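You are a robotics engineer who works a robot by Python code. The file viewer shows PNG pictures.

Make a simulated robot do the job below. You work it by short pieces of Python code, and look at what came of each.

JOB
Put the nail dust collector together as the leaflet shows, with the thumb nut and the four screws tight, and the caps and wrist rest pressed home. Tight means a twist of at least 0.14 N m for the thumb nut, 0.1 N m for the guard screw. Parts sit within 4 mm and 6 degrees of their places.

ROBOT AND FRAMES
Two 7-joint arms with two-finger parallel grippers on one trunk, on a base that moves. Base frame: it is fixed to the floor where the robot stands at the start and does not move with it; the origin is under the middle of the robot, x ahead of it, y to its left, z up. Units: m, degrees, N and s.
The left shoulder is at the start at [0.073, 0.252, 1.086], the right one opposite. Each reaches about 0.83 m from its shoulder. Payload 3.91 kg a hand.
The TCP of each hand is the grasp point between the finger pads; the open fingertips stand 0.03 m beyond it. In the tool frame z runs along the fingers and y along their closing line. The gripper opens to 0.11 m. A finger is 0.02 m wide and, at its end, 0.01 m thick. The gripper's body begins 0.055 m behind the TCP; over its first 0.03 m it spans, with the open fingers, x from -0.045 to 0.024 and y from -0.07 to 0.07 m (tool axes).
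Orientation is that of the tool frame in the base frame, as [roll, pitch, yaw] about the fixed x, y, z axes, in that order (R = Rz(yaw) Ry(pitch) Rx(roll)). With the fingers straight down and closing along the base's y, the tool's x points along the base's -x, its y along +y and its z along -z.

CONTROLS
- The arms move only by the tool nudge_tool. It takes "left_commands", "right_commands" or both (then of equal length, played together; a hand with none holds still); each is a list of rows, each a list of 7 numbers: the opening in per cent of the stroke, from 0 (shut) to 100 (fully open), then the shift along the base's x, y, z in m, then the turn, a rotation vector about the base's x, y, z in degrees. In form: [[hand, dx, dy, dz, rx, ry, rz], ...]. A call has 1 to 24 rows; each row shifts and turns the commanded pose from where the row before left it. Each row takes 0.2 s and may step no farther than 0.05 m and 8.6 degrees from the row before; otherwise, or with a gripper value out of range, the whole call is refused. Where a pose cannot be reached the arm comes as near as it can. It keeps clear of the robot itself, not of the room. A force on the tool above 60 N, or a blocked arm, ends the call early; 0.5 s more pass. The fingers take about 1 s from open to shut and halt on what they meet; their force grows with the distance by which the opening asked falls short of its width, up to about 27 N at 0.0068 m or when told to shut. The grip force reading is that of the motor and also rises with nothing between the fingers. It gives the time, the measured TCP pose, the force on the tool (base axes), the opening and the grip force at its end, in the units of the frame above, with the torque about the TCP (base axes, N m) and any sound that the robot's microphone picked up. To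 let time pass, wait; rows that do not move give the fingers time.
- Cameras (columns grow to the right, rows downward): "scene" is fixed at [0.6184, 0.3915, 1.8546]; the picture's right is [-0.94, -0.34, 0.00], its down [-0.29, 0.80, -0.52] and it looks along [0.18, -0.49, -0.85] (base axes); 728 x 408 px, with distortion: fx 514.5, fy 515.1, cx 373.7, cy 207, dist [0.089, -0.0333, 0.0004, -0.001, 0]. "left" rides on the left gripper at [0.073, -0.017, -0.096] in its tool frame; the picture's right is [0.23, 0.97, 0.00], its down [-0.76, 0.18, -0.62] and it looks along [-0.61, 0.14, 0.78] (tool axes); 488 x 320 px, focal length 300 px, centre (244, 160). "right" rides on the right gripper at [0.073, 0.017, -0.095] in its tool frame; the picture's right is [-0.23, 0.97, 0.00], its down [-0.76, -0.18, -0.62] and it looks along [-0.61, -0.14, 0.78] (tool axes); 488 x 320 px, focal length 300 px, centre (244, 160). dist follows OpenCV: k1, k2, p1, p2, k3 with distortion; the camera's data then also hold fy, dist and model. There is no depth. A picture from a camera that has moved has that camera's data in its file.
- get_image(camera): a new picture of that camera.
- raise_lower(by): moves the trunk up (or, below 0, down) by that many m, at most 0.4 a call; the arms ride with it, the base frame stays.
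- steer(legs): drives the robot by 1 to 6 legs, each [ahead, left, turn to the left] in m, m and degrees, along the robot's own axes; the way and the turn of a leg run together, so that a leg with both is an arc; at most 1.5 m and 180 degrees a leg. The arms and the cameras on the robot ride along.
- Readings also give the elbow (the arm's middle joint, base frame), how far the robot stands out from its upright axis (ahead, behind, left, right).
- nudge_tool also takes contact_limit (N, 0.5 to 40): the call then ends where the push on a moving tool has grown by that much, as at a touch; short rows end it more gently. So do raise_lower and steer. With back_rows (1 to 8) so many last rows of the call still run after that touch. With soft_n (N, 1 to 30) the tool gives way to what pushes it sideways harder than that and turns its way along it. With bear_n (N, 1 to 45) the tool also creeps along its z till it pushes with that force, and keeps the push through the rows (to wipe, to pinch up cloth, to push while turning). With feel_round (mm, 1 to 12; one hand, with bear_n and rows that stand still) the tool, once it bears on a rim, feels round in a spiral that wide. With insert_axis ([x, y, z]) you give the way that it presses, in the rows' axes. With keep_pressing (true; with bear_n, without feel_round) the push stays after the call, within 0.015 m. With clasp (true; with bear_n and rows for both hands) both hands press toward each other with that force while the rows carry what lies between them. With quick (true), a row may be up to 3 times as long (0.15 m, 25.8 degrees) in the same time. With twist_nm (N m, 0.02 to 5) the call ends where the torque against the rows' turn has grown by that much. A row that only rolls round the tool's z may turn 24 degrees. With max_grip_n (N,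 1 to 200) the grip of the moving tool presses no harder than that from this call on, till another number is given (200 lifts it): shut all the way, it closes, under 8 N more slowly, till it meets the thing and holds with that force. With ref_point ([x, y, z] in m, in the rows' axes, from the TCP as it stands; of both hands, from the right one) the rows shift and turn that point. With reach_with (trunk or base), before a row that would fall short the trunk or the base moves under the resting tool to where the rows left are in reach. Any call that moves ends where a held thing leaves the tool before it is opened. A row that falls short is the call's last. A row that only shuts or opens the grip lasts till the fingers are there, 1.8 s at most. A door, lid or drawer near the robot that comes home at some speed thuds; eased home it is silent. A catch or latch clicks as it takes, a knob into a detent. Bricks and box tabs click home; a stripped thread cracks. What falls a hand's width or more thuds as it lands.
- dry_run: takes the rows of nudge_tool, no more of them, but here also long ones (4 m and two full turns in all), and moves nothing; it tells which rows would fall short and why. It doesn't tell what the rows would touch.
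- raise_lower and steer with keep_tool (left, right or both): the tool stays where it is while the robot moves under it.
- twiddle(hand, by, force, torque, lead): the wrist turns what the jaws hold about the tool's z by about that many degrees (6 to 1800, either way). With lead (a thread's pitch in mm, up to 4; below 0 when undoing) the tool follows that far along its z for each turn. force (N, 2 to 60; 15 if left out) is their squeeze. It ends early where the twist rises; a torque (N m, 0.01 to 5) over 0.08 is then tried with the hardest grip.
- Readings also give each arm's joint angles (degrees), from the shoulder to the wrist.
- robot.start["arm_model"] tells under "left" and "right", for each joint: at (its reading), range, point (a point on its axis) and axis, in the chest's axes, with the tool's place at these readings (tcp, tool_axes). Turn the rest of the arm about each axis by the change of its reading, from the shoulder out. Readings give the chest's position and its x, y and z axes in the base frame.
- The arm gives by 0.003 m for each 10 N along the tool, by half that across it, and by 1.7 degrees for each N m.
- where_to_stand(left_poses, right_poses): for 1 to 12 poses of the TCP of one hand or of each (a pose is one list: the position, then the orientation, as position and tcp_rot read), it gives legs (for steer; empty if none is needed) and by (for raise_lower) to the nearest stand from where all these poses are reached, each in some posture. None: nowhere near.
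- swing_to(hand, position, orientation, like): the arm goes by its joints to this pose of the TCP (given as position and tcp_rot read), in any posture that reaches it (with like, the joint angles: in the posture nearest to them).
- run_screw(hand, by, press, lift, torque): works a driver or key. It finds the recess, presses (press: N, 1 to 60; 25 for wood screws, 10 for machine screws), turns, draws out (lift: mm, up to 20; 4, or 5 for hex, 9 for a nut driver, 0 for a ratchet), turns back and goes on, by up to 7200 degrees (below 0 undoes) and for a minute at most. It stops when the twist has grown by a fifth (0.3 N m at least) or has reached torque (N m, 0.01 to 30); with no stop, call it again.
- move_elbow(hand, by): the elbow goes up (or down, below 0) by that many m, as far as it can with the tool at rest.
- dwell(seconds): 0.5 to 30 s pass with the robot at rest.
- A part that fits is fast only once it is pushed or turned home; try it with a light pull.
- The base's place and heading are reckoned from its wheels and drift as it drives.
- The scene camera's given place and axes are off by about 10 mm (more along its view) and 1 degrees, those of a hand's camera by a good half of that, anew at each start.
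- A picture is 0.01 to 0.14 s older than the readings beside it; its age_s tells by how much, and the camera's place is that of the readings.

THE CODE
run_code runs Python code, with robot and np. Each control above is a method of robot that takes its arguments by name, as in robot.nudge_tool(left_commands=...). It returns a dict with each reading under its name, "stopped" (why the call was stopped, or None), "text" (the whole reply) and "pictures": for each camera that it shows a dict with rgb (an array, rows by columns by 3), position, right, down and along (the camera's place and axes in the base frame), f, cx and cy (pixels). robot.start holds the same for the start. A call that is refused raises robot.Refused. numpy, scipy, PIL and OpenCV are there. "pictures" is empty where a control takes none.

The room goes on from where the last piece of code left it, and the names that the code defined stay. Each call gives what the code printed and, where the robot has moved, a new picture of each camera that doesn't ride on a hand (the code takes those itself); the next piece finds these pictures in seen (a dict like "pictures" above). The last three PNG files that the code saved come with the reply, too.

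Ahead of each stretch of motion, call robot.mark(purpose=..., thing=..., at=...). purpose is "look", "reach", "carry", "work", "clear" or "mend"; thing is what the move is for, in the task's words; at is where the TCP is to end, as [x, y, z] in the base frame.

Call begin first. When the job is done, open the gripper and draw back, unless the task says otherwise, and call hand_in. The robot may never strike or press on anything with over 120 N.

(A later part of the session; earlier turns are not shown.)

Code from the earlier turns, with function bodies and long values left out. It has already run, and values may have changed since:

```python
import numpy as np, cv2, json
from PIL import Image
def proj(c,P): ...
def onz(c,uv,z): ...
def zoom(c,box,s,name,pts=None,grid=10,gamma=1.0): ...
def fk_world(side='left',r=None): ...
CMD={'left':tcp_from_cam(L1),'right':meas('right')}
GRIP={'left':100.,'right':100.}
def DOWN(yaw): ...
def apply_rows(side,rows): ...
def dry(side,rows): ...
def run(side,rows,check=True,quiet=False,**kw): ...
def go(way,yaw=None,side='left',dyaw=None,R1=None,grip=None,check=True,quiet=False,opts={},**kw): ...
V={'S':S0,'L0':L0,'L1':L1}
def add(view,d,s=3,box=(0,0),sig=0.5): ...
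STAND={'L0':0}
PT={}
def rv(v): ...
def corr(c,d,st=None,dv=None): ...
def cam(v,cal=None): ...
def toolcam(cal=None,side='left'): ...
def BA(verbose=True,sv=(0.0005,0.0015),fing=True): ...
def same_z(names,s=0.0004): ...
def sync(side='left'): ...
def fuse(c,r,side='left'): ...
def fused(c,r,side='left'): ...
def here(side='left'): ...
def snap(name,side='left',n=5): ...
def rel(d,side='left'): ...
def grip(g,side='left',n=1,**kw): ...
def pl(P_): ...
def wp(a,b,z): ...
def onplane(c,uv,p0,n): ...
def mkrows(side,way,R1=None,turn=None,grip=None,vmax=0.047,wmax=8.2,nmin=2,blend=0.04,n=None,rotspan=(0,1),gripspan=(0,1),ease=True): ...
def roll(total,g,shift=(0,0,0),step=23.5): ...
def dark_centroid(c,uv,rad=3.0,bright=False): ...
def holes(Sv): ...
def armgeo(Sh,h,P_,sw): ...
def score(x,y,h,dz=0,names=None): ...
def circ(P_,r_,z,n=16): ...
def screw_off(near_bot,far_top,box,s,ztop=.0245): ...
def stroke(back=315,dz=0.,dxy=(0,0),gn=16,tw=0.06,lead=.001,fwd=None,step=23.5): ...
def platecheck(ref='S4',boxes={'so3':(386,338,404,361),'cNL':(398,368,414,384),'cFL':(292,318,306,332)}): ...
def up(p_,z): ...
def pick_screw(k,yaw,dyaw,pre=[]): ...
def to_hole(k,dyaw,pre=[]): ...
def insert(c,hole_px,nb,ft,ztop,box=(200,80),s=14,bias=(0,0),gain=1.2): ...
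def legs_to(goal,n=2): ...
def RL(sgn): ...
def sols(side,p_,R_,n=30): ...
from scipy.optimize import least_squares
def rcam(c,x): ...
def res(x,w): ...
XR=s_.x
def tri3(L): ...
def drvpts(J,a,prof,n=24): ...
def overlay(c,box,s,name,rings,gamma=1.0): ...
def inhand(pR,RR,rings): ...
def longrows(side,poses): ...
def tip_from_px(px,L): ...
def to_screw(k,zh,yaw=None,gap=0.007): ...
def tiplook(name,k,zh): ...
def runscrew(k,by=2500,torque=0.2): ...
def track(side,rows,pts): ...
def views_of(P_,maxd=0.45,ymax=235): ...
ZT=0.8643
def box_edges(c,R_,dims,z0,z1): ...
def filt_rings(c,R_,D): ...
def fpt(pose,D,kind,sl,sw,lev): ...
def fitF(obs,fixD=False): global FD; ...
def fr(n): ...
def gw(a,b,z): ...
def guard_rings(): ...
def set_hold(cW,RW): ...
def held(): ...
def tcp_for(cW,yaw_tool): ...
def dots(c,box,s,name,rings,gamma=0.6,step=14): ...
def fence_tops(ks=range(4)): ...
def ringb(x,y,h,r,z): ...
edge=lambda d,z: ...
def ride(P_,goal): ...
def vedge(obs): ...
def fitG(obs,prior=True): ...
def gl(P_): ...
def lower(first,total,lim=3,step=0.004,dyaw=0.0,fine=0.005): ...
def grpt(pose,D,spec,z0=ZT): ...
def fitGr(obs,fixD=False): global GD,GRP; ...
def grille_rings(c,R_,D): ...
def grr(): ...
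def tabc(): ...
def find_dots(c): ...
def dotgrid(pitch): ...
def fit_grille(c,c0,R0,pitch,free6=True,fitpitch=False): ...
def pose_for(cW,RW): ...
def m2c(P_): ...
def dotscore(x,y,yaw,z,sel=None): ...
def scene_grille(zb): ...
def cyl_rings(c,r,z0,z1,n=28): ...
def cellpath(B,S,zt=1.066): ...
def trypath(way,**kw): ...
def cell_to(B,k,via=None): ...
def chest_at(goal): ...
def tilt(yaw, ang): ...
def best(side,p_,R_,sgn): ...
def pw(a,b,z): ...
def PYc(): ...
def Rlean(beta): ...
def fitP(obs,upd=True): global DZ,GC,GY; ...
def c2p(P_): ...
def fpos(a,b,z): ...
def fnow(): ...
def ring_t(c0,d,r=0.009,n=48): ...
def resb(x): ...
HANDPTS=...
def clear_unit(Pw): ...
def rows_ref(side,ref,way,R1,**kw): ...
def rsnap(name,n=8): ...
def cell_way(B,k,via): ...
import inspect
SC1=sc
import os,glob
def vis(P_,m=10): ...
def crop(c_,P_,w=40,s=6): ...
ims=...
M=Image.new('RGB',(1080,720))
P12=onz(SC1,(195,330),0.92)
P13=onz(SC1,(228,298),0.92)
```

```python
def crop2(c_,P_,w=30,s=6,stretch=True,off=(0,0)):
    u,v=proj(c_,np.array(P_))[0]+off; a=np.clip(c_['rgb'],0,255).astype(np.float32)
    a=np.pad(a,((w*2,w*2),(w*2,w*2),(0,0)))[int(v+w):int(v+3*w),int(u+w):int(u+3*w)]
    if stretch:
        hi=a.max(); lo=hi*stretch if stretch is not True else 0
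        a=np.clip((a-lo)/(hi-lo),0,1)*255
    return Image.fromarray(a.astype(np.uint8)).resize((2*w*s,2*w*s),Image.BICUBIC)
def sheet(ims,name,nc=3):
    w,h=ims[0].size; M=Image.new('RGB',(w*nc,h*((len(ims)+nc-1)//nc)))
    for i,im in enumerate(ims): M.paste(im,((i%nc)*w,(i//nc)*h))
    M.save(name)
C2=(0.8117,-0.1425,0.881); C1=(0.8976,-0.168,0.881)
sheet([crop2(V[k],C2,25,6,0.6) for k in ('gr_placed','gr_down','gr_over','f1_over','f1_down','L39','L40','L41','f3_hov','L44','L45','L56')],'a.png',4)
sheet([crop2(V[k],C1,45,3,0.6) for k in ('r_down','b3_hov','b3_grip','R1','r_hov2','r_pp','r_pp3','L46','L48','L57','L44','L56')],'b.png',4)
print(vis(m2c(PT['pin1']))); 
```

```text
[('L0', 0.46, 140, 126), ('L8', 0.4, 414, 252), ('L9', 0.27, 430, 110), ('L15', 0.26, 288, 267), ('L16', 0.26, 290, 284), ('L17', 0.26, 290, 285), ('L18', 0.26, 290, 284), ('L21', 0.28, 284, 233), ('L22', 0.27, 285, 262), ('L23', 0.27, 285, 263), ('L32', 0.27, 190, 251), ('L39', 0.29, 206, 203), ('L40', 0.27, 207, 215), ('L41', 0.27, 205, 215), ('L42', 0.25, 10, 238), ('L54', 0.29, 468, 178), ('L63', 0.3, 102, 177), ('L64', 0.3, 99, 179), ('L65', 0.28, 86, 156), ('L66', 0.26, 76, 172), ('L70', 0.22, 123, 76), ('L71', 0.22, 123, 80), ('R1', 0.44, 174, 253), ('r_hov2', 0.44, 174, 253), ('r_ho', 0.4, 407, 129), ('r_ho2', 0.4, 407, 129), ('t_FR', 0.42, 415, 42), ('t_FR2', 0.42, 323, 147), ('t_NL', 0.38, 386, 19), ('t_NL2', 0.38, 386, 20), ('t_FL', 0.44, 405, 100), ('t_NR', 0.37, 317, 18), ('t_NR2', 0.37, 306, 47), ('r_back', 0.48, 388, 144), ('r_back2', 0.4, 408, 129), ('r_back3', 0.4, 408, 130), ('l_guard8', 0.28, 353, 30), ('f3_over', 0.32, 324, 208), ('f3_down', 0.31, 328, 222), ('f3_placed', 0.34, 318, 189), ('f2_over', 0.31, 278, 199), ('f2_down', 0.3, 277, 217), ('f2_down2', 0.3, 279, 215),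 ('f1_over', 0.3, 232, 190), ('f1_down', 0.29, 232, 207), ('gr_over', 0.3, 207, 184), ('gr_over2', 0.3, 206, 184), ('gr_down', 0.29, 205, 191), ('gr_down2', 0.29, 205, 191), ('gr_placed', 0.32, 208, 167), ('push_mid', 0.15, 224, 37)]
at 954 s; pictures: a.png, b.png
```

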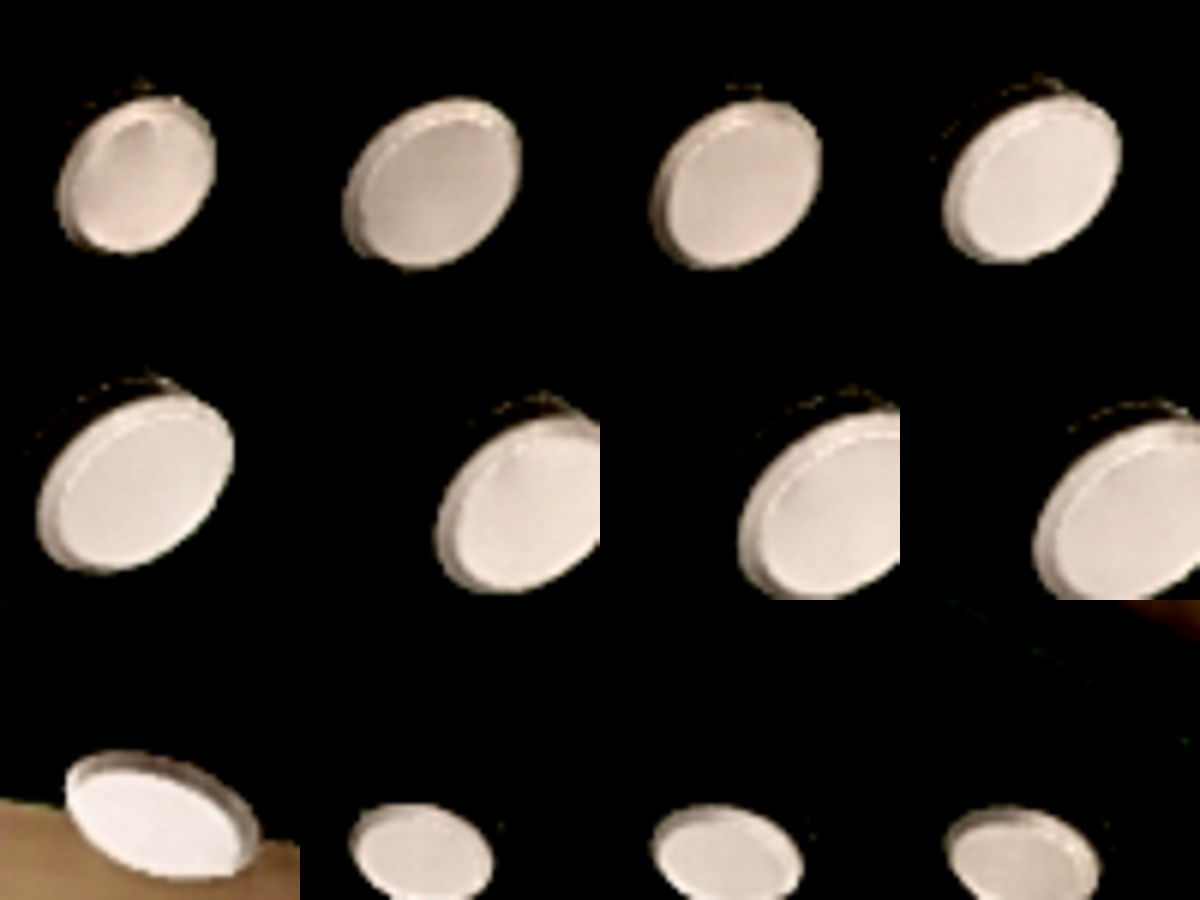

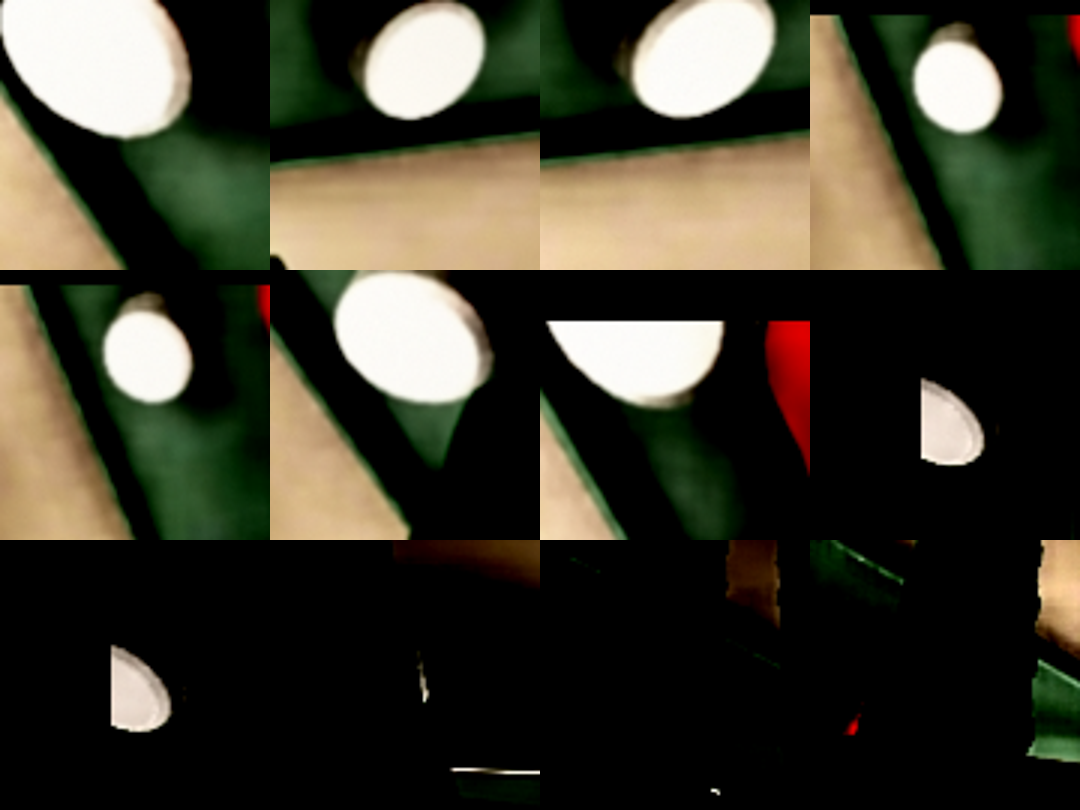

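```python
def cropg(c_,P_,w=30,s=6,g=0.6):
    u,v=proj(c_,np.array(P_))[0]; a=np.clip(c_['rgb'],0,255).astype(np.float32)
    a=np.pad(a,((w*3,w*3),(w*3,w*3),(0,0)))[int(v+2*w):int(v+4*w),int(u+2*w):int(u+4*w)]
    a=(a/a.max())**g*255
    return Image.fromarray(a.astype(np.uint8)).resize((2*w*s,2*w*s),Image.BICUBIC)
Pm=(m2c(PT['pin1'])+m2c(PT['pin2']))/2-[0,0,0.01]
sheet([cropg(V[k],Pm,60,4) for k in ('push_mid','L70','L66','L9','l_guard8','push_1')],'a.png',3)
P12b=onz(SC1,(198,332),0.905)
sheet([cropg(V[k],P12b,80,3,1.0) for k in ('L35','t_FL2','t_FR','L59','L60','L61')],'b.png',3)
```

```text
at 954 s; pictures: a.png, b.png
```

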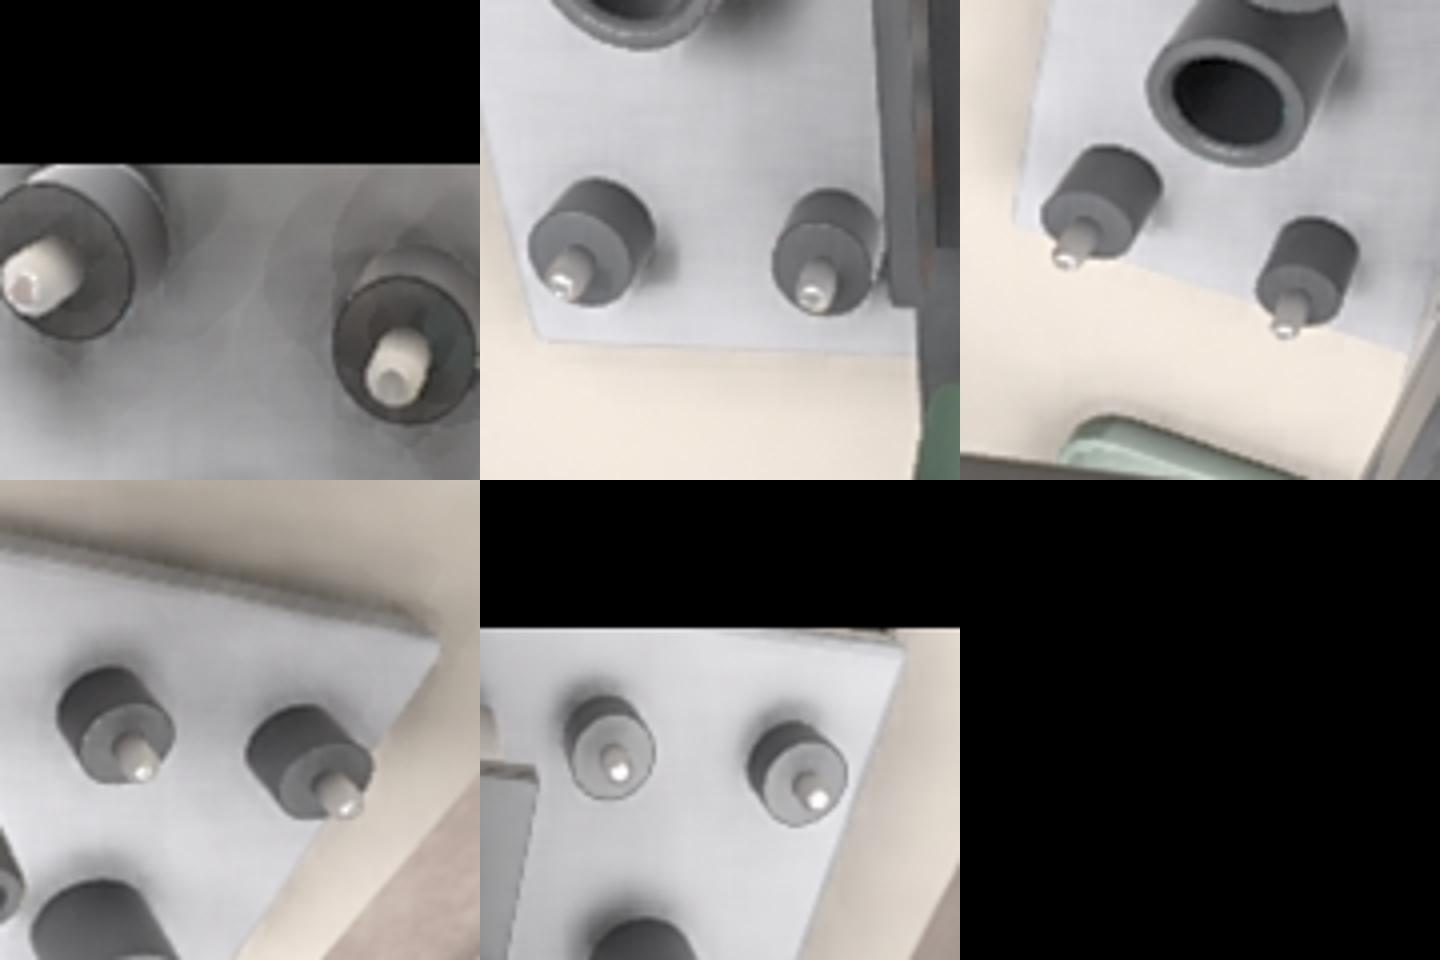

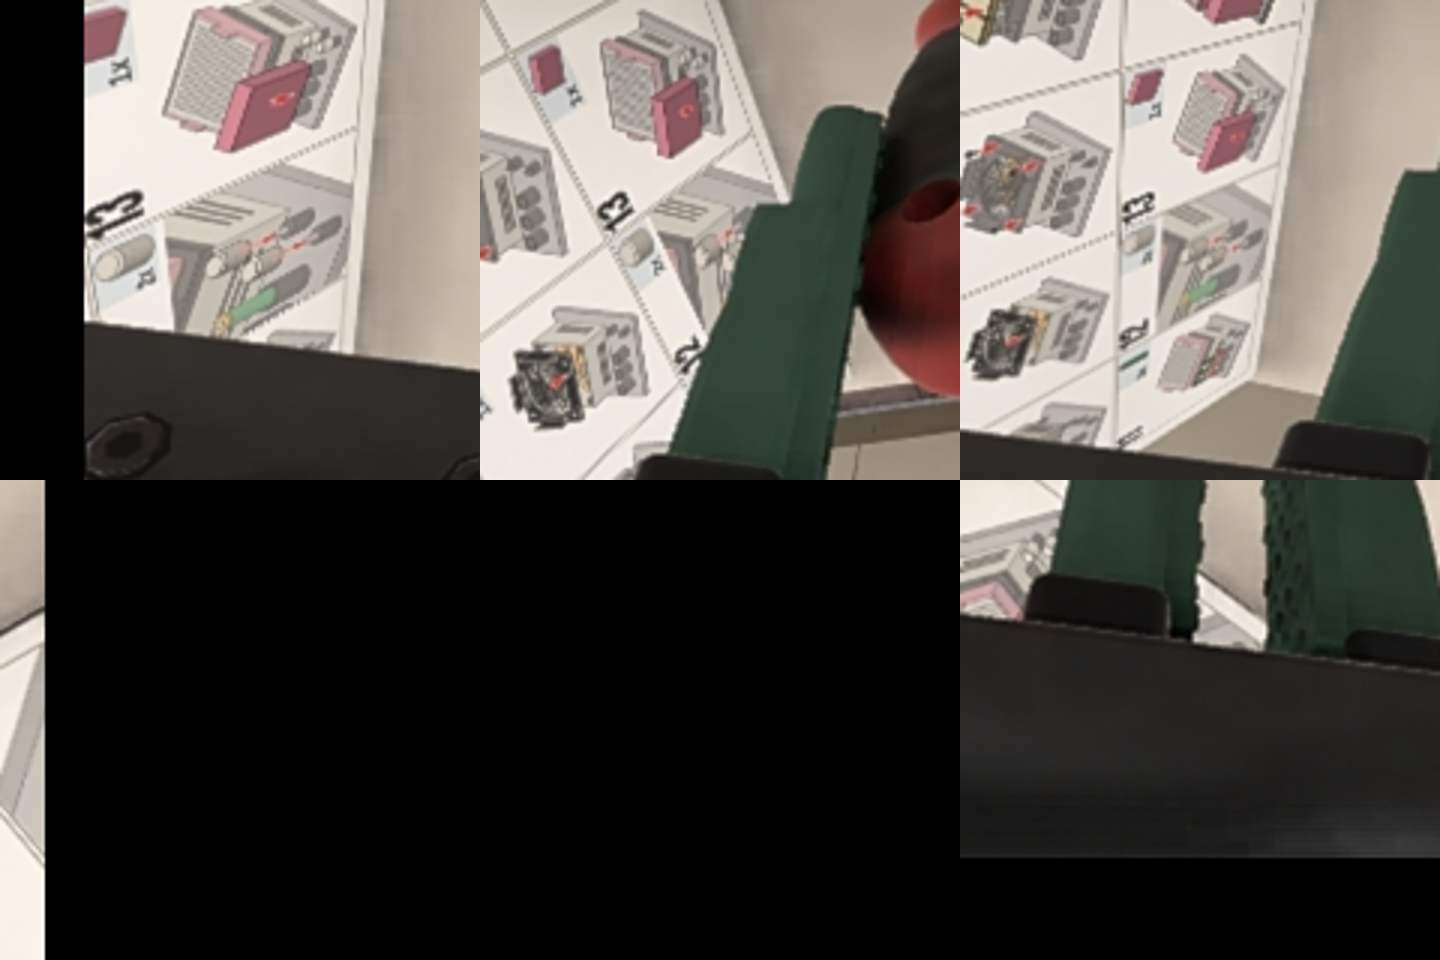

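```python
c_=V['b3_grip']; zoom(c_,(340,0,450,110),8,'a.png',grid=10,gamma=0.8)
c_=V['L66']; zoom(c_,(40,130,170,210),8,'b.png',grid=10,gamma=0.7)
c_=V['gr_placed']; zoom(c_,(340,0,420,70),11,'c.png',grid=10,gamma=0.6)
print(HANDPTS if len(HANDPTS)<60 else len(HANDPTS))
print({k:STAND[k] for k in ('b3_grip','b3_hov','L66','L70','L9','gr_placed','push_mid','r_down','l_guard8')})
```

```text
[[-0.045 -0.07  -0.055]
 [-0.045 -0.07  -0.085]
 [-0.045  0.    -0.055]
 [-0.045  0.    -0.085]
 [-0.045  0.07  -0.055]
 [-0.045  0.07  -0.085]
 [ 0.024 -0.07  -0.055]
 [ 0.024 -0.07  -0.085]
 [ 0.024  0.    -0.055]
 [ 0.024  0.    -0.085]
 [ 0.024  0.07  -0.055]
 [ 0.024  0.07  -0.085]
 [ 0.053 -0.042 -0.126]
 [ 0.053 -0.042 -0.078]
 [ 0.053  0.008 -0.126]
 [ 0.053  0.008 -0.078]
 [ 0.103 -0.042 -0.126]
 [ 0.103 -0.042 -0.078]
 [ 0.103  0.008 -0.126]
 [ 0.103  0.008 -0.078]
 [-0.01  -0.025  0.03 ]
 [-0.01  -0.025  0.   ]
 [-0.01  -0.025 -0.03 ]
 [-0.01   0.025  0.03 ]
 [-0.01   0.025  0.   ]
 [-0.01   0.025 -0.03 ]
 [ 0.01  -0.025  0.03 ]
 [ 0.01  -0.025  0.   ]
 [ 0.01  -0.025 -0.03 ]
 [ 0.01   0.025  0.03 ]
 [ 0.01   0.025  0.   ]
 [ 0.01   0.025 -0.03 ]]
{'b3_grip': 4, 'b3_hov': 4, 'L66': 2, 'L70': 2, 'L9': 1, 'gr_placed': 3, 'push_mid': 4, 'r_down': 2, 'l_guard8': 2}
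at 954 s; pictures: a.png, b.png, c.png
```

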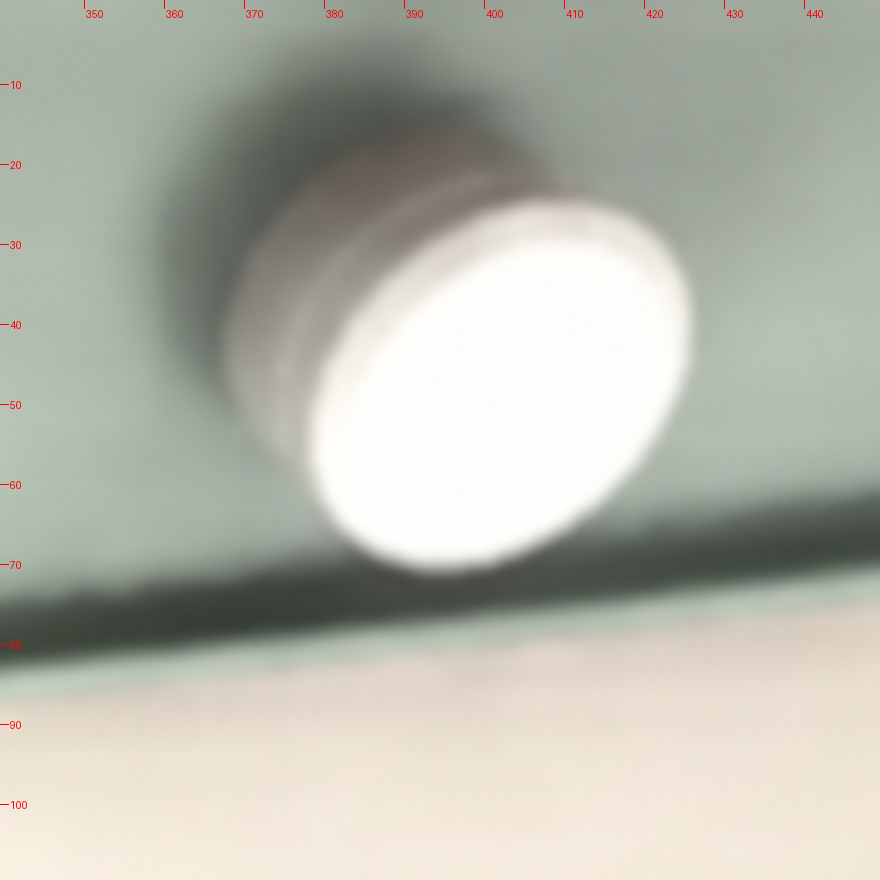

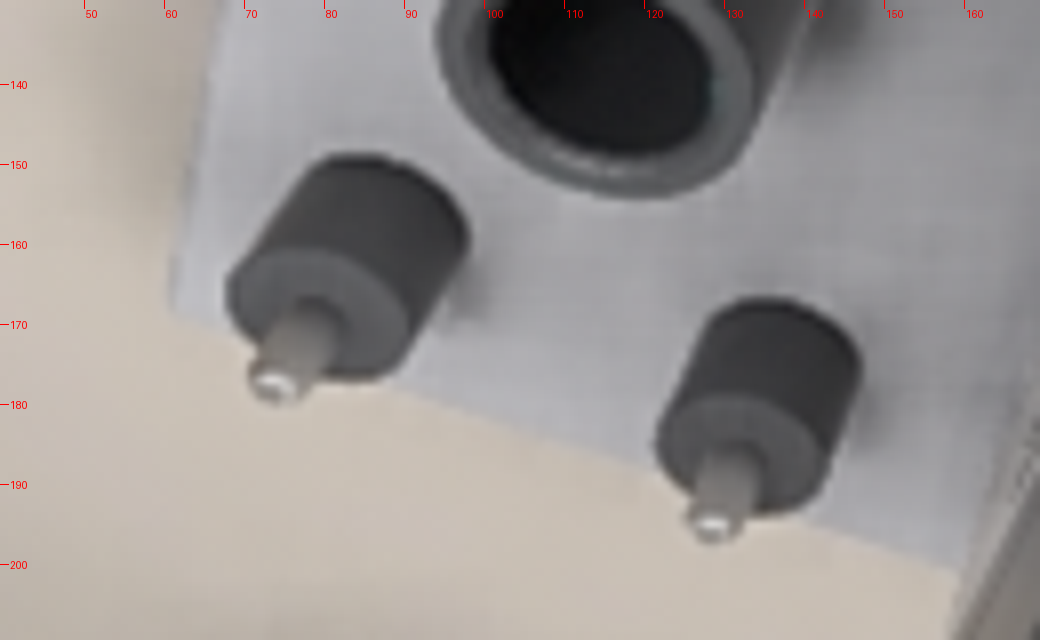

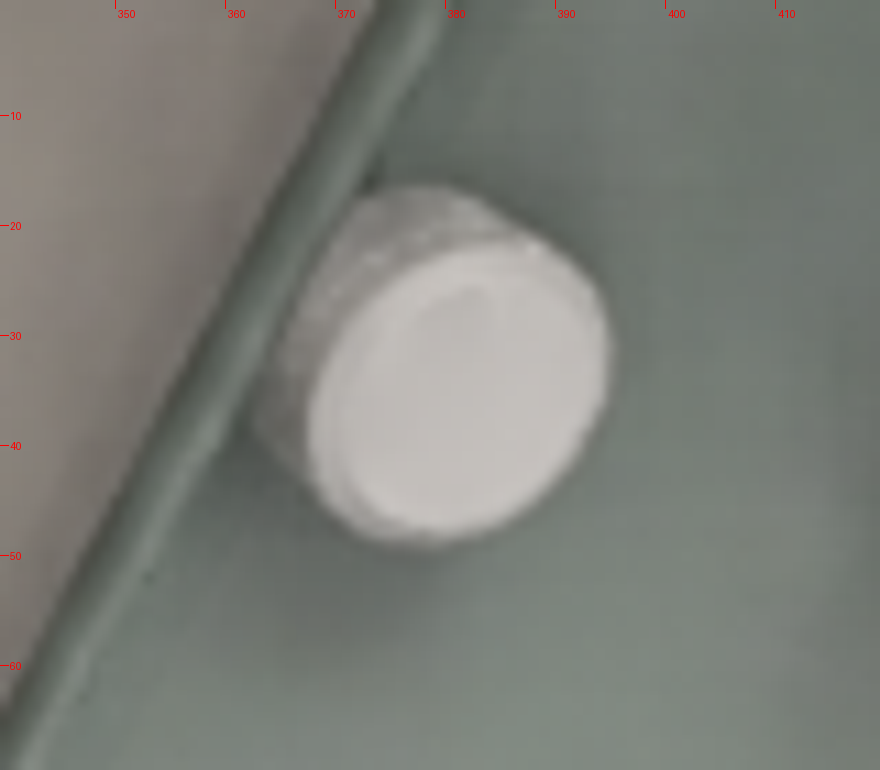

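```python
cb3=rcam(V['b3_grip'],XR)
bot=[(367.5,43),(370.3,31.5),(380,20),(392,15.3),(370.5,51)]
top=[(378,54),(381.5,42),(395,28.3),(410,24),(422,30),(425.8,41),(420,56.5),(408,67.5),(395,71.3),(383,66)]
def res(x):
    return [np.linalg.norm(onz(cb3,p_,ZT)[:2]-x[:2])-x[2] for p_ in bot]+[np.linalg.norm(onz(cb3,p_,x[3])[:2]-x[:2])-x[2] for p_ in top]
s_=least_squares(res,[0.897,-0.17,0.01,0.88]); print(s_.x,(s_.fun*1000).round(1))
CAP1=s_.x[:2].copy()
print('rim',[onz(cb3,p_,0.872).round(4) for p_ in ((340,84.5),(450,72))])
# pins from L66
c_=V['L66']
def res2(x):
    bt=[(79,150),(85,148.3),(94,151.5),(98.3,159)]; tp=[(67.7,166),(71,161.8),(77,160.6),(85,163),(90.5,170),(88,176),(83,177)]
    return [np.linalg.norm(onz(c_,p_,0.872)[:2]-x[:2])-x[2] for p_ in bt]+[np.linalg.norm(onz(c_,p_,x[3])[:2]-x[:2])-x[2] for p_ in tp]+list(onz(c_,(73.8,177.6),x[4])[:2]-x[:2])
s2=least_squares(res2,[0.66,0,0.008,0.888,0.899]); print(s2.x,(s2.fun*1000).round(1))
print('cap2 scene',m2c(onz(SC1,(379.0,219.3),0.881)),'cap1 scene',m2c(onz(SC1,(346.6,199.3),0.881)))
zoom(SC1,(330,180,410,245),12,'a.png',grid=10,gamma=1.0)
```

```text
[ 0.8979 -0.1702  0.0109  0.8811] [-0.1 -0.   0.2 -0.1 -0.4  0.   0.1  0.2  0.2 -0.2 -0.2 -0.1  0.3  0.4 -0.2]
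rim [array([ 0.9267, -0.1556,  0.872 ]), array([ 0.87  , -0.1447,  0.872 ])]
[ 47.0463 144.6902 151.9546   0.892  130.9766] [ 3.5 -1.5 -3.1  2.1  4.4 -1.4 -5.6 -7.3 -3.2  4.2  7.9 -0.   0. ]
cap2 scene [ 0.811  -0.1448  0.881 ] cap1 scene [ 0.8963 -0.1689  0.881 ]
at 954 s; pictures: a.png
```

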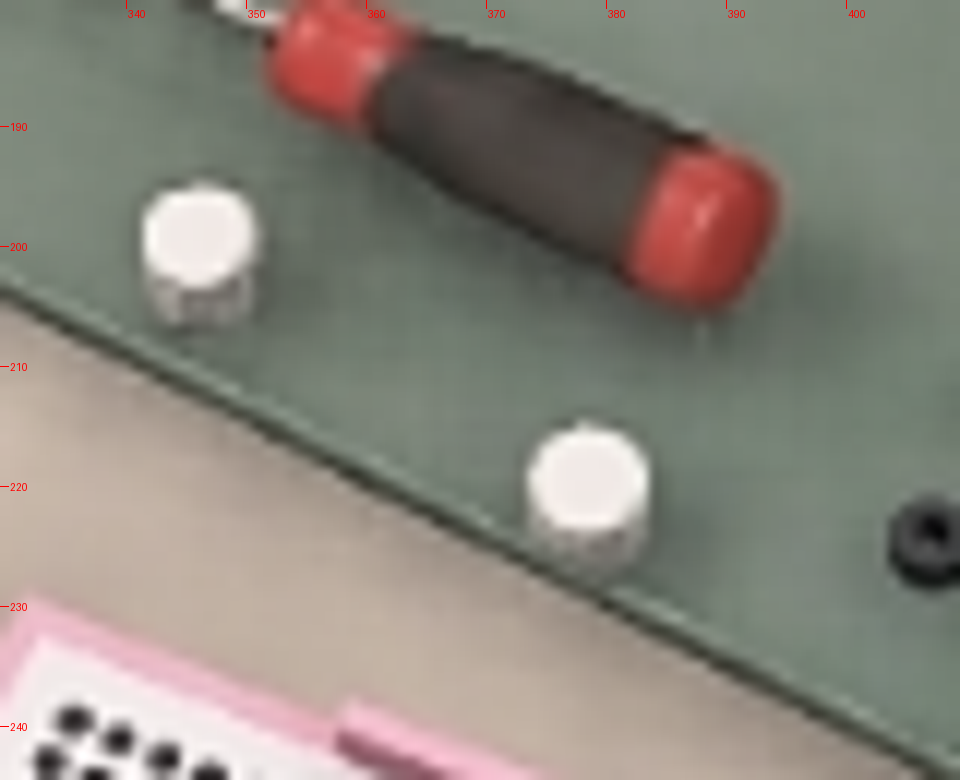

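```python
c_=V['L66']; g=onz(c_,(73.8,177.6),0.899)
s2=least_squares(res2,[g[0],g[1],0.008,0.888,0.899],x_scale=0.001); print(s2.x,(s2.fun*1000).round(1))
c_=V['push_mid']; zoom(c_,(150,0,300,90),7,'a.png',grid=10,gamma=0.6)
CAP2=m2c(onz(SC1,(378.5,219.3),0.8825))[:2]; print(CAP2, m2c(onz(SC1,(346.1,199.0),0.8825))[:2],CAP1)
print('driver',[m2c(onz(SC1,p_,0.88)).round(4) for p_ in ((388,205),(370,197),(355,190),(394,196))])
print('rim',[m2c(onz(SC1,p_,0.872)).round(4) for p_ in ((340,207.6),(400,239))])
HP=HANDPTS*[1,-1,1]
# dense hand surface
def boxpts(lo,hi,n=(8,9,4)):
    g=np.stack(np.meshgrid(*[np.linspace(a,b,k) for a,b,k in zip(lo,hi,n)]),-1).reshape(-1,3); return g
HD=np.r_[boxpts((-0.045,-0.07,-0.085),(0.024,0.07,-0.055)),boxpts((0.053,-0.008,-0.126),(0.103,0.042,-0.078),(4,4,3))]
FD=boxpts((-0.011,-0.031,-0.055),(0.011,0.031,0.03),(3,5,18))
for ang in (0,15,20,25,30):
    R_=tilt(174.5,-ang); 
    for k in ('pin2','pin1'):
        P_=m2c(PT[k]); cc=np.r_[P_[:2],0.897]; tcp=cc-R_@np.array([0.002,0,0.0265])
        print(ang,k,tcp.round(4),'body',round(clear_unit(tcp+HD@R_.T),4),'fingers',round(clear_unit(tcp+FD@R_.T),4),best('right',tcp,R_,-1)[:1])
```

```text
[ 0.6565 -0.0158  0.0087  0.8884  0.8988] [-0.1 -0.   0.1 -0.1  0.2 -0.2 -0.   0.2 -0.1  0.1 -0.   0.1 -0. ]
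[ 0.8118 -0.1436] [ 0.8973 -0.1684] [ 0.8979 -0.1702]
driver [array([ 0.8048, -0.1866,  0.88  ]), array([ 0.8496, -0.1928,  0.88  ]), array([ 0.8879, -0.199 ,  0.88  ]), array([ 0.7999, -0.2135,  0.88  ])]
rim [array([ 0.9047, -0.1487,  0.872 ]), array([ 0.7539, -0.119 ,  0.872 ])]
0 pin2 [ 0.7017 -0.0132  0.9235] body 0.0 fingers 0.0035 [([126, 35, -91, 122, 95, -90, 114], [0.77, -0.31, 1.11], 22)]
0 pin1 [ 0.6601 -0.009   0.9235] body 0.0112 fingers 0.0454 [([116, 31, -79, 127, 92, -99, 123], [0.77, -0.29, 1.06], 16)]
15 pin2 [ 0.6948 -0.0125  0.9231] body 0.0046 fingers 0.0101 [([112, 29, -77, 129, 77, -110, 122], [0.77, -0.28, 1.05], 5)]
15 pin1 [ 0.6532 -0.0083  0.9231] body 0.0346 fingers 0.0519 [([122, 26, -86, 133, 83, -103, 133], [0.78, -0.26, 1.09], 11)]
20 pin2 [ 0.6926 -0.0123  0.9226] body 0.0086 fingers 0.0101 [([118, 28, -84, 131, 75, -107, 127], [0.78, -0.28, 1.07], 8)]
20 pin1 [ 0.651  -0.0081  0.9226] body 0.0428 fingers 0.052 [([134, 23, -98, 135, 84, -95, 138], [0.77, -0.25, 1.15], 9)]
25 pin2 [ 0.6904 -0.0121  0.9219] body 0.0127 fingers 0.0103 [([142, 24, -107, 133, 80, -89, 135], [0.76, -0.26, 1.19], 11)]
25 pin1 [ 0.6488 -0.0079  0.9219] body 0.051 fingers 0.0521 [([127, 21, -92, 136, 78, -106, 141], [0.77, -0.23, 1.11], 8)]
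30 pin2 [ 0.6883 -0.0119  0.9209] body 0.0193 fingers 0.0105 [([146, 20, -112, 134, 79, -88, 140], [0.75, -0.24, 1.21], 10)]
30 pin1 [ 0.6466 -0.0077  0.9209] body 0.0591 fingers 0.0524 [([126, 18, -93, 137, 75, -110, 144], [0.77, -0.22, 1.11], 5)]
at 954 s; pictures: a.png
```

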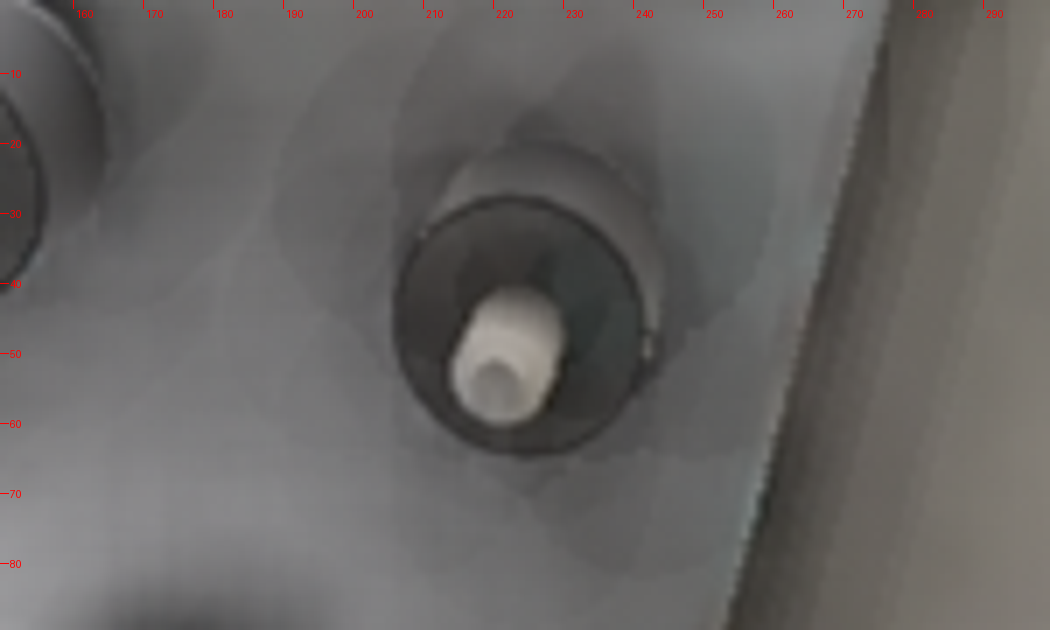

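```python
CC=np.array([0.002,0,0.0265])
for k in ('pin2','pin1'):
  for yaw in (185,200,215,230):
    for ang in (20,25):
        R_=tilt(yaw,-ang); P_=m2c(PT[k]); cc=np.r_[P_[:2],0.8974]; tcp=cc-R_@CC
        print(k,yaw,ang,'body',round(clear_unit(tcp+HD@R_.T),4),'fingers',round(clear_unit(tcp+FD@R_.T),4),best('right',tcp,R_,-1)[:1])
for cp in (CAP1,CAP2):
    for yaw in (245,259):
        R_=tilt(yaw,-25); tcp=np.r_[cp,0.8733]-R_@CC
        print(cp,yaw,tcp.round(4),best('right',tcp,R_,-1)[:2])
print([j['range'] for j in robot.start['arm_model']['right']['joints']] if 'joints' in robot.start['arm_model']['right'] else robot.start['arm_model']['right'])
```

```text
pin2 185 20 body 0.009 fingers 0.0103 [([122, 31, -87, 133, 75, -101, 117], [0.77, -0.29, 1.09], 11)]
pin2 185 25 body 0.0118 fingers 0.0104 [([129, 29, -95, 135, 73, -97, 122], [0.77, -0.28, 1.13], 9)]
pin2 200 20 body 0.0063 fingers 0.0054 [([160, 25, -124, 135, 84, -60, 108], [0.72, -0.28, 1.27], 9)]
pin2 200 25 body 0.0102 fingers 0.0055 [([146, 30, -112, 139, 74, -76, 112], [0.75, -0.3, 1.2], 5)]
pin2 215 20 body 0.0056 fingers 0.0034 [([101, 35, -66, 137, 67, -107, 78], [0.76, -0.32, 1.0], 7)]
pin2 215 25 body 0.0084 fingers 0.0035 [([145, 36, -111, 140, 71, -72, 95], [0.75, -0.33, 1.19], 4)]
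pin2 230 20 body 0.0042 fingers 0.0006 [([106, 40, -70, 137, 71, -97, 63], [0.76, -0.35, 1.02], 7)]
pin2 230 25 body 0.0065 fingers 0.0007 [([86, 34, -51, 141, 59, -110, 56], [0.73, -0.33, 0.93], 3)]
pin1 185 20 body 0.0404 fingers 0.05 [([116, 25, -82, 137, 75, -110, 125], [0.77, -0.26, 1.06], 5)]
pin1 185 25 body 0.0485 fingers 0.0501 [([120, 23, -87, 139, 73, -109, 129], [0.77, -0.25, 1.08], 5)]
pin1 200 20 body 0.0322 fingers 0.0432 [([111, 28, -77, 140, 71, -109, 107], [0.77, -0.27, 1.04], 4)]
pin1 200 25 body 0.0404 fingers 0.0433 []
pin1 215 20 body 0.0221 fingers 0.0363 []
pin1 215 25 body 0.0299 fingers 0.0364 []
pin1 230 20 body 0.0113 fingers 0.0324 []
pin1 230 25 body 0.0177 fingers 0.0325 []
[ 0.8979 -0.1702] 245 [ 0.8939 -0.1787  0.8982] [([81, 65, -43, 109, 81, -79, -7], [0.68, -0.49, 1.0], 35), ([65, 49, -14, 109, 69, -99, -12], [0.67, -0.44, 0.91], 16)]
[ 0.8979 -0.1702] 259 [ 0.8961 -0.1794  0.8982] [([106, 70, -74, 104, 96, -70, -25], [0.68, -0.5, 1.05], 40), ([86, 65, -47, 104, 89, -80, -24], [0.68, -0.49, 1.01], 35)]
[ 0.8118 -0.1436] 245 [ 0.8078 -0.1521  0.8982] [([62, 57, -21, 128, 72, -93, 5], [0.66, -0.48, 0.93], 16), ([65, 61, -25, 128, 74, -89, 6], [0.66, -0.49, 0.95], 16)]
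[ 0.8118 -0.1436] 259 [ 0.81   -0.1528  0.8982] [([115, 74, -86, 124, 91, -65, -9], [0.67, -0.51, 1.07], 20), ([61, 54, -17, 124, 77, -96, -12], [0.66, -0.46, 0.92], 19)]
{'at': [27.74, 135.51, 40.98, 112.08, 145.48, -96.91, 44.53], 'range': [[-66.0, 170.0], [-23.0, 147.0], [-147.0, 147.0], [2.0, 144.0], [-164.0, 164.0], [-115.0, 115.0], [-172.0, 172.0]], 'point': [[0.02, -0.182, 0.0], [0.02, -0.252, 0.0], [-0.0132, -0.322, 0.063], [-0.0769, -0.4712, 0.2329], [-0.0273, -0.4169, 0.3047], [0.0866, -0.2713, 0.4019], [0.1148, -0.2713, 0.3546]], 'axis': [[0.0, -1.0, 0.0], [-0.885, 0.0, -0.4655], [-0.3321, -0.7008, 0.6313], [-0.8267, 0.5385, 0.163], [0.5457, 0.6969, 0.4653], [0.6035, -0.7121, 0.3588], [0.5115, 0.0006, -0.8593]], 'slides': [False, False, False, False, False, False, False], 'tcp': [0.1838, -0.2712, 0.2386], 'tool_axes': [[-0.8593, -0.0011, -0.5115], [-0.0012, 1.0, -0.0001], [0.5115, 0.0006, -0.8593]]}
at 954 s; pictures: none, as the robot has not moved
```

```python
ANG=22
Rp=tilt(259,-ANG); Rq=tilt(174.5,-ANG)
CC=np.array([0.002,0,0.0262])
print('lowest finger corner rel cap centre',(Rp@(np.array([0.010,0,0.030])-CC))[2])
CAP2=np.array([0.8122,-0.1450])
T2=np.r_[CAP2,0.8733]-Rp@CC; print(T2)
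p=CMD['right'][0].copy()
def clr(rows,side='right'):
    tr=track(side,rows,np.r_[HD,FD]); return [round(float(clear_unit(t.reshape(-1,3))),3) for t in tr]
g0=GRIP['right']; GRIP['right']=27
WA=[up(p,1.0),(0.677,0.0,1.015),(0.680,-0.09,1.015),(0.76,-0.16,0.99),T2+[0,0,0.06],T2+[0,0,0.04]]
rows=mkrows('right',WA,R1=Rp,grip=32,rotspan=(0.55,0.97),gripspan=(0.5,0.8),blend=0.05,vmax=0.04); print(len(rows),dry('right',rows),clr(rows))
GRIP['right']=g0
```

```text
lowest finger corner rel cap centre -0.0065201513946810865
[ 0.8107 -0.1528  0.8983]
13 every row is in reach [0.008, 0.008, 0.009, 0.008, 0.017, 0.051, 0.077, 0.094, 0.103, 0.096, 0.093, 0.092, 0.092]
at 954 s; pictures: scene
```

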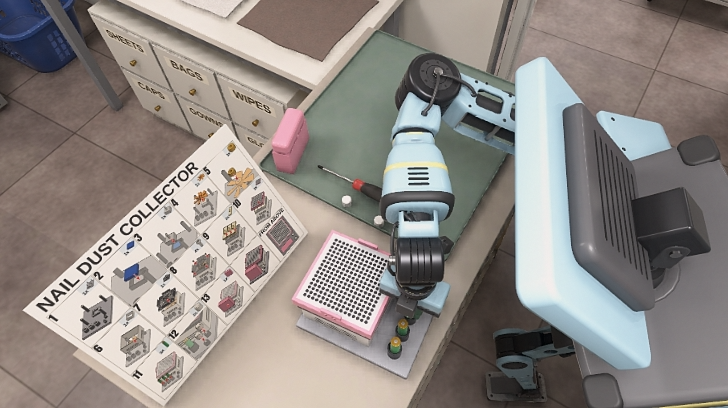

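```python
robot.mark(purpose='clear',thing='third cell',at=[float(x) for x in up(p,1.0)])
grip(26,side='right',n=2)
robot.mark(purpose='reach',thing='first cap',at=[float(x) for x in T2])
r=go(WA,side='right',R1=Rp,grip=32,rotspan=(0.5,0.97),gripspan=(0.5,0.8),blend=0.05,vmax=0.036)
c=rsnap('cap2_hov')
u,v=proj(c,np.r_[CAP2,0.875])[0]
dots(c,(int(u-60),int(v-50),int(u+60),int(v+50)),8,'a.png',cyl_rings(CAP2,0.0109,ZT,0.8811),gamma=0.9)
```

```text
t 954.8 stopped: None
  right position=[0.6814, 0.0408, 0.9438] tcp_rot=[-179.9, 0.2, -94.9] wrist_force=[0.4, -0.3, -0.2] torque=[0.03, 0.01, -0.01] width=0.0288 grasp_force=0.0 joint angles=[139.6, 23.3, -101.9, 115.6, 103.9, -78.9, 25.9] elbow=[0.7619, -0.2562, 1.1845]
  >> right joints allow a turn about the tool's z of: [160.0, -200.0]
  cam-tcp [0.6808 0.0408 0.9436] yaw 265.1 minus cmd mm [-1.  -0.5 -0.9] deg [ 0.    0.05 -0.02]
t 958.2 stopped: None
  right position=[0.8104, -0.1529, 0.9373] tcp_rot=[179.8, 22.4, -101.0] wrist_force=[-0.5, 0.0, -0.3] torque=[-0.01, -0.03, 0.03] width=0.0348 grasp_force=0.1 joint angles=[133.0, 72.2, -99.6, 122.9, 97.4, -67.9, -7.4] elbow=[0.6766, -0.5058, 1.1132]
  >> right joints allow a turn about the tool's z of: [180.0, -160.0]
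  cam-tcp [ 0.8103 -0.152   0.9374] yaw 259.0 minus cmd mm [-0.4  0.8 -0.9] deg [0.28 0.13 0.07]
at 958 s; pictures: scene, a.png
```

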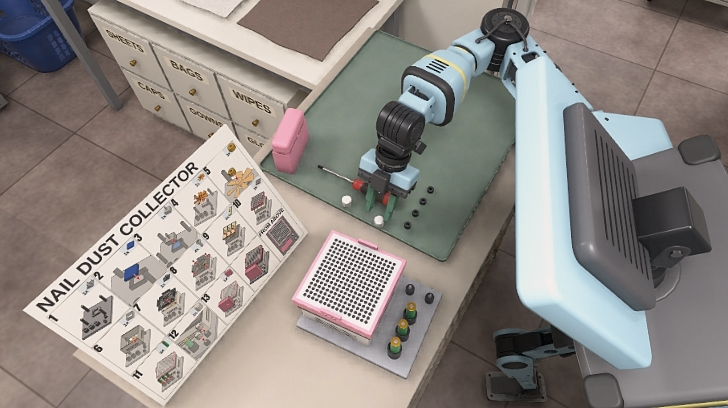

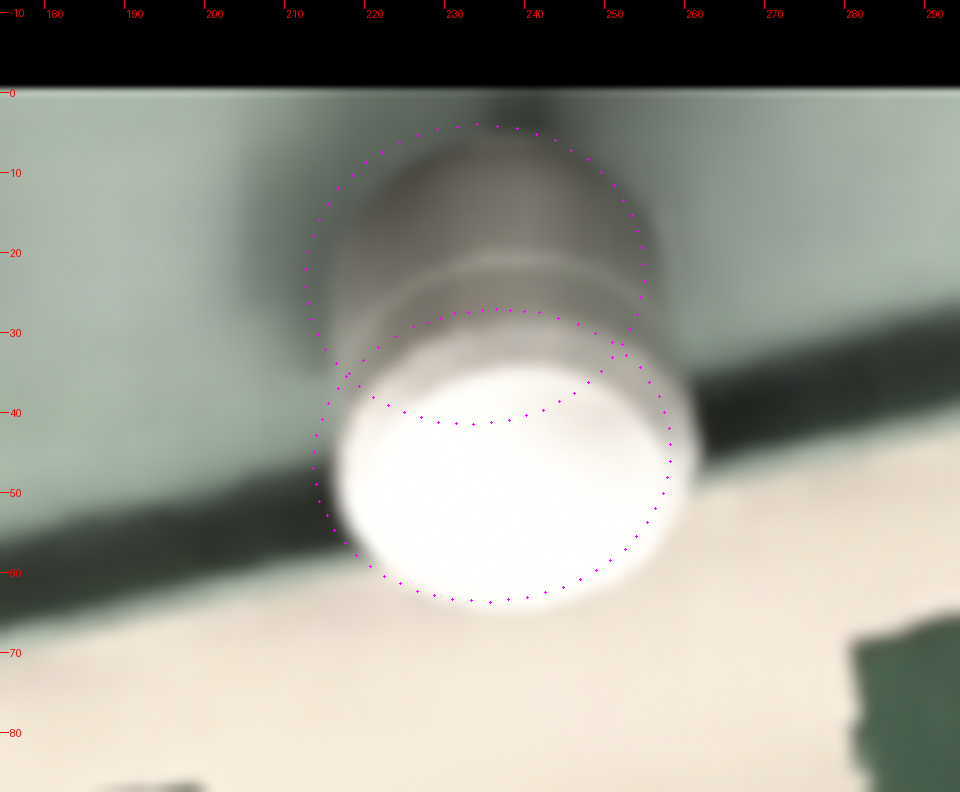

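```python
def fitcap(c_,bot,top,g,z0=ZT,H=0.0168):
    def res(x):
        return [np.linalg.norm(onz(c_,p_,z0+x[3])[:2]-x[:2])-x[2] for p_ in bot]+[np.linalg.norm(onz(c_,p_,z0+H+x[3])[:2]-x[:2])-x[2] for p_ in top]+[x[3]*3]
    s_=least_squares(res,[g[0],g[1],0.0109,0],x_scale=0.001); print(s_.x.round(4),(s_.fun*1000).round(1)); return s_.x[:2]
CAP2=fitcap(c,[(216,22),(222,12),(236,5.3),(250,9.5),(257,19)],[(216.3,47),(221,35),(238,27.5),(254,32),(262,45),(254,60),(238,65),(222,59.5)],CAP2)
T2=np.r_[CAP2,0.8733]-Rp@CC; print(T2)
r=go([T2+[0,-0.0005,0.014],T2+[0,-0.0005,0.0006]],side='right',vmax=0.012,blend=0.01,opts=dict(contact_limit=4))
c=rsnap('cap2_low'); h=here('right'); print('cap centre in tool',h[1].T@(np.r_[CAP2,0.8733]-h[0]))
dots(c,(170,20,320,140),6,'a.png',cyl_rings(CAP2,0.0109,ZT,0.8811),gamma=0.9)
```

```text
[ 0.8112 -0.1437  0.0111 -0.    ] [-0.2 -0.4 -0.  -0.3 -0.3  0.1  0.4  0.4  0.1  0.2  0.1 -0.   0.  -0. ]
[ 0.8097 -0.1515  0.8983]
t 960.5 stopped: None
  right position=[0.8096, -0.1533, 0.8987] tcp_rot=[179.8, 22.4, -101.0] wrist_force=[0.1, 0.6, 0.4] torque=[0.0, 0.04, -0.01] width=0.0348 grasp_force=0.1 joint angles=[128.1, 72.5, -101.4, 123.3, 92.6, -63.3, -7.3] elbow=[0.6725, -0.5067, 1.1013]
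  >> right joints allow a turn about the tool's z of: [180.0, -160.0]
  cam-tcp [ 0.8094 -0.1534  0.8984] yaw 259.0 minus cmd mm [-0.2 -1.5 -0.6] deg [0.25 0.17 0.08]
cap centre in tool [0.0003 0.     0.027 ]
at 961 s; pictures: scene, a.png
```

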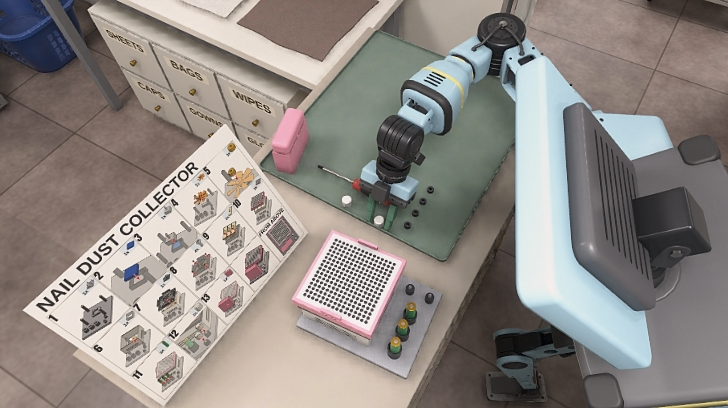

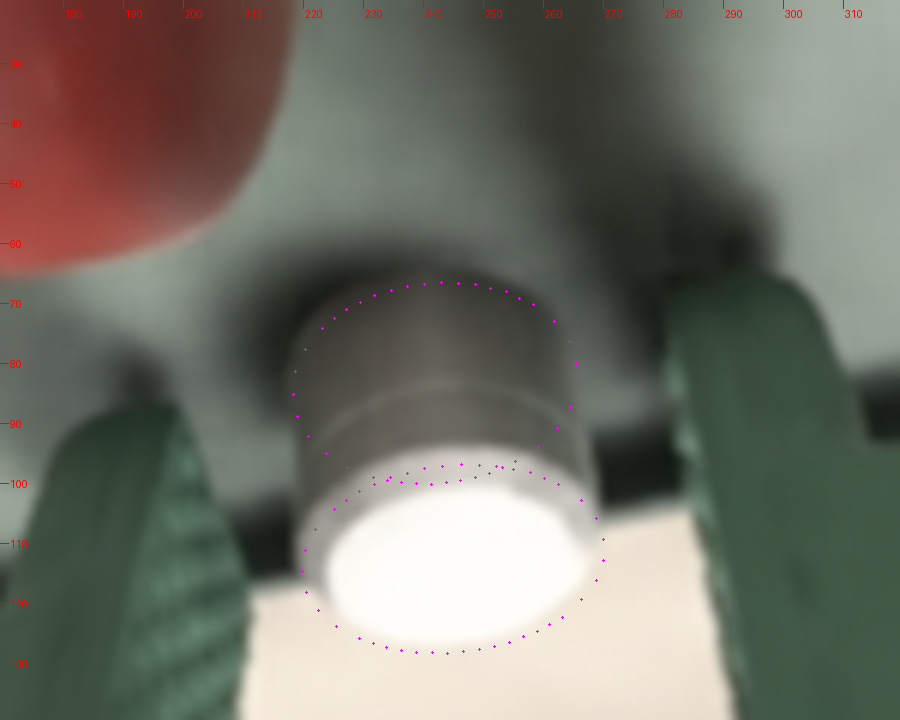

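```python
r=grip(0,side='right',n=2,max_grip_n=200)
c=rsnap('cap2_grip'); h=here('right')
dots(c,(170,20,320,140),6,'a.png',cyl_rings(CAP2,0.0109,ZT,0.8797),gamma=0.8)
```

```text
t 961.3 stopped: None
  right position=[0.8095, -0.1534, 0.8987] tcp_rot=[179.8, 22.4, -101.0] wrist_force=[-0.6, -0.2, -0.3] torque=[0.01, -0.02, 0.04] width=0.0206 grasp_force=27.2 joint angles=[128.1, 72.5, -101.4, 123.3, 92.5, -63.3, -7.3] elbow=[0.6768, -0.508, 1.0988]
  >> right joints allow a turn about the tool's z of: [180.0, -160.0]
  cam-tcp [ 0.8094 -0.1535  0.8983] yaw 259.0 minus cmd mm [-0.3 -1.5 -0.6] deg [0.25 0.15 0.08]
at 961 s; pictures: scene, a.png
```

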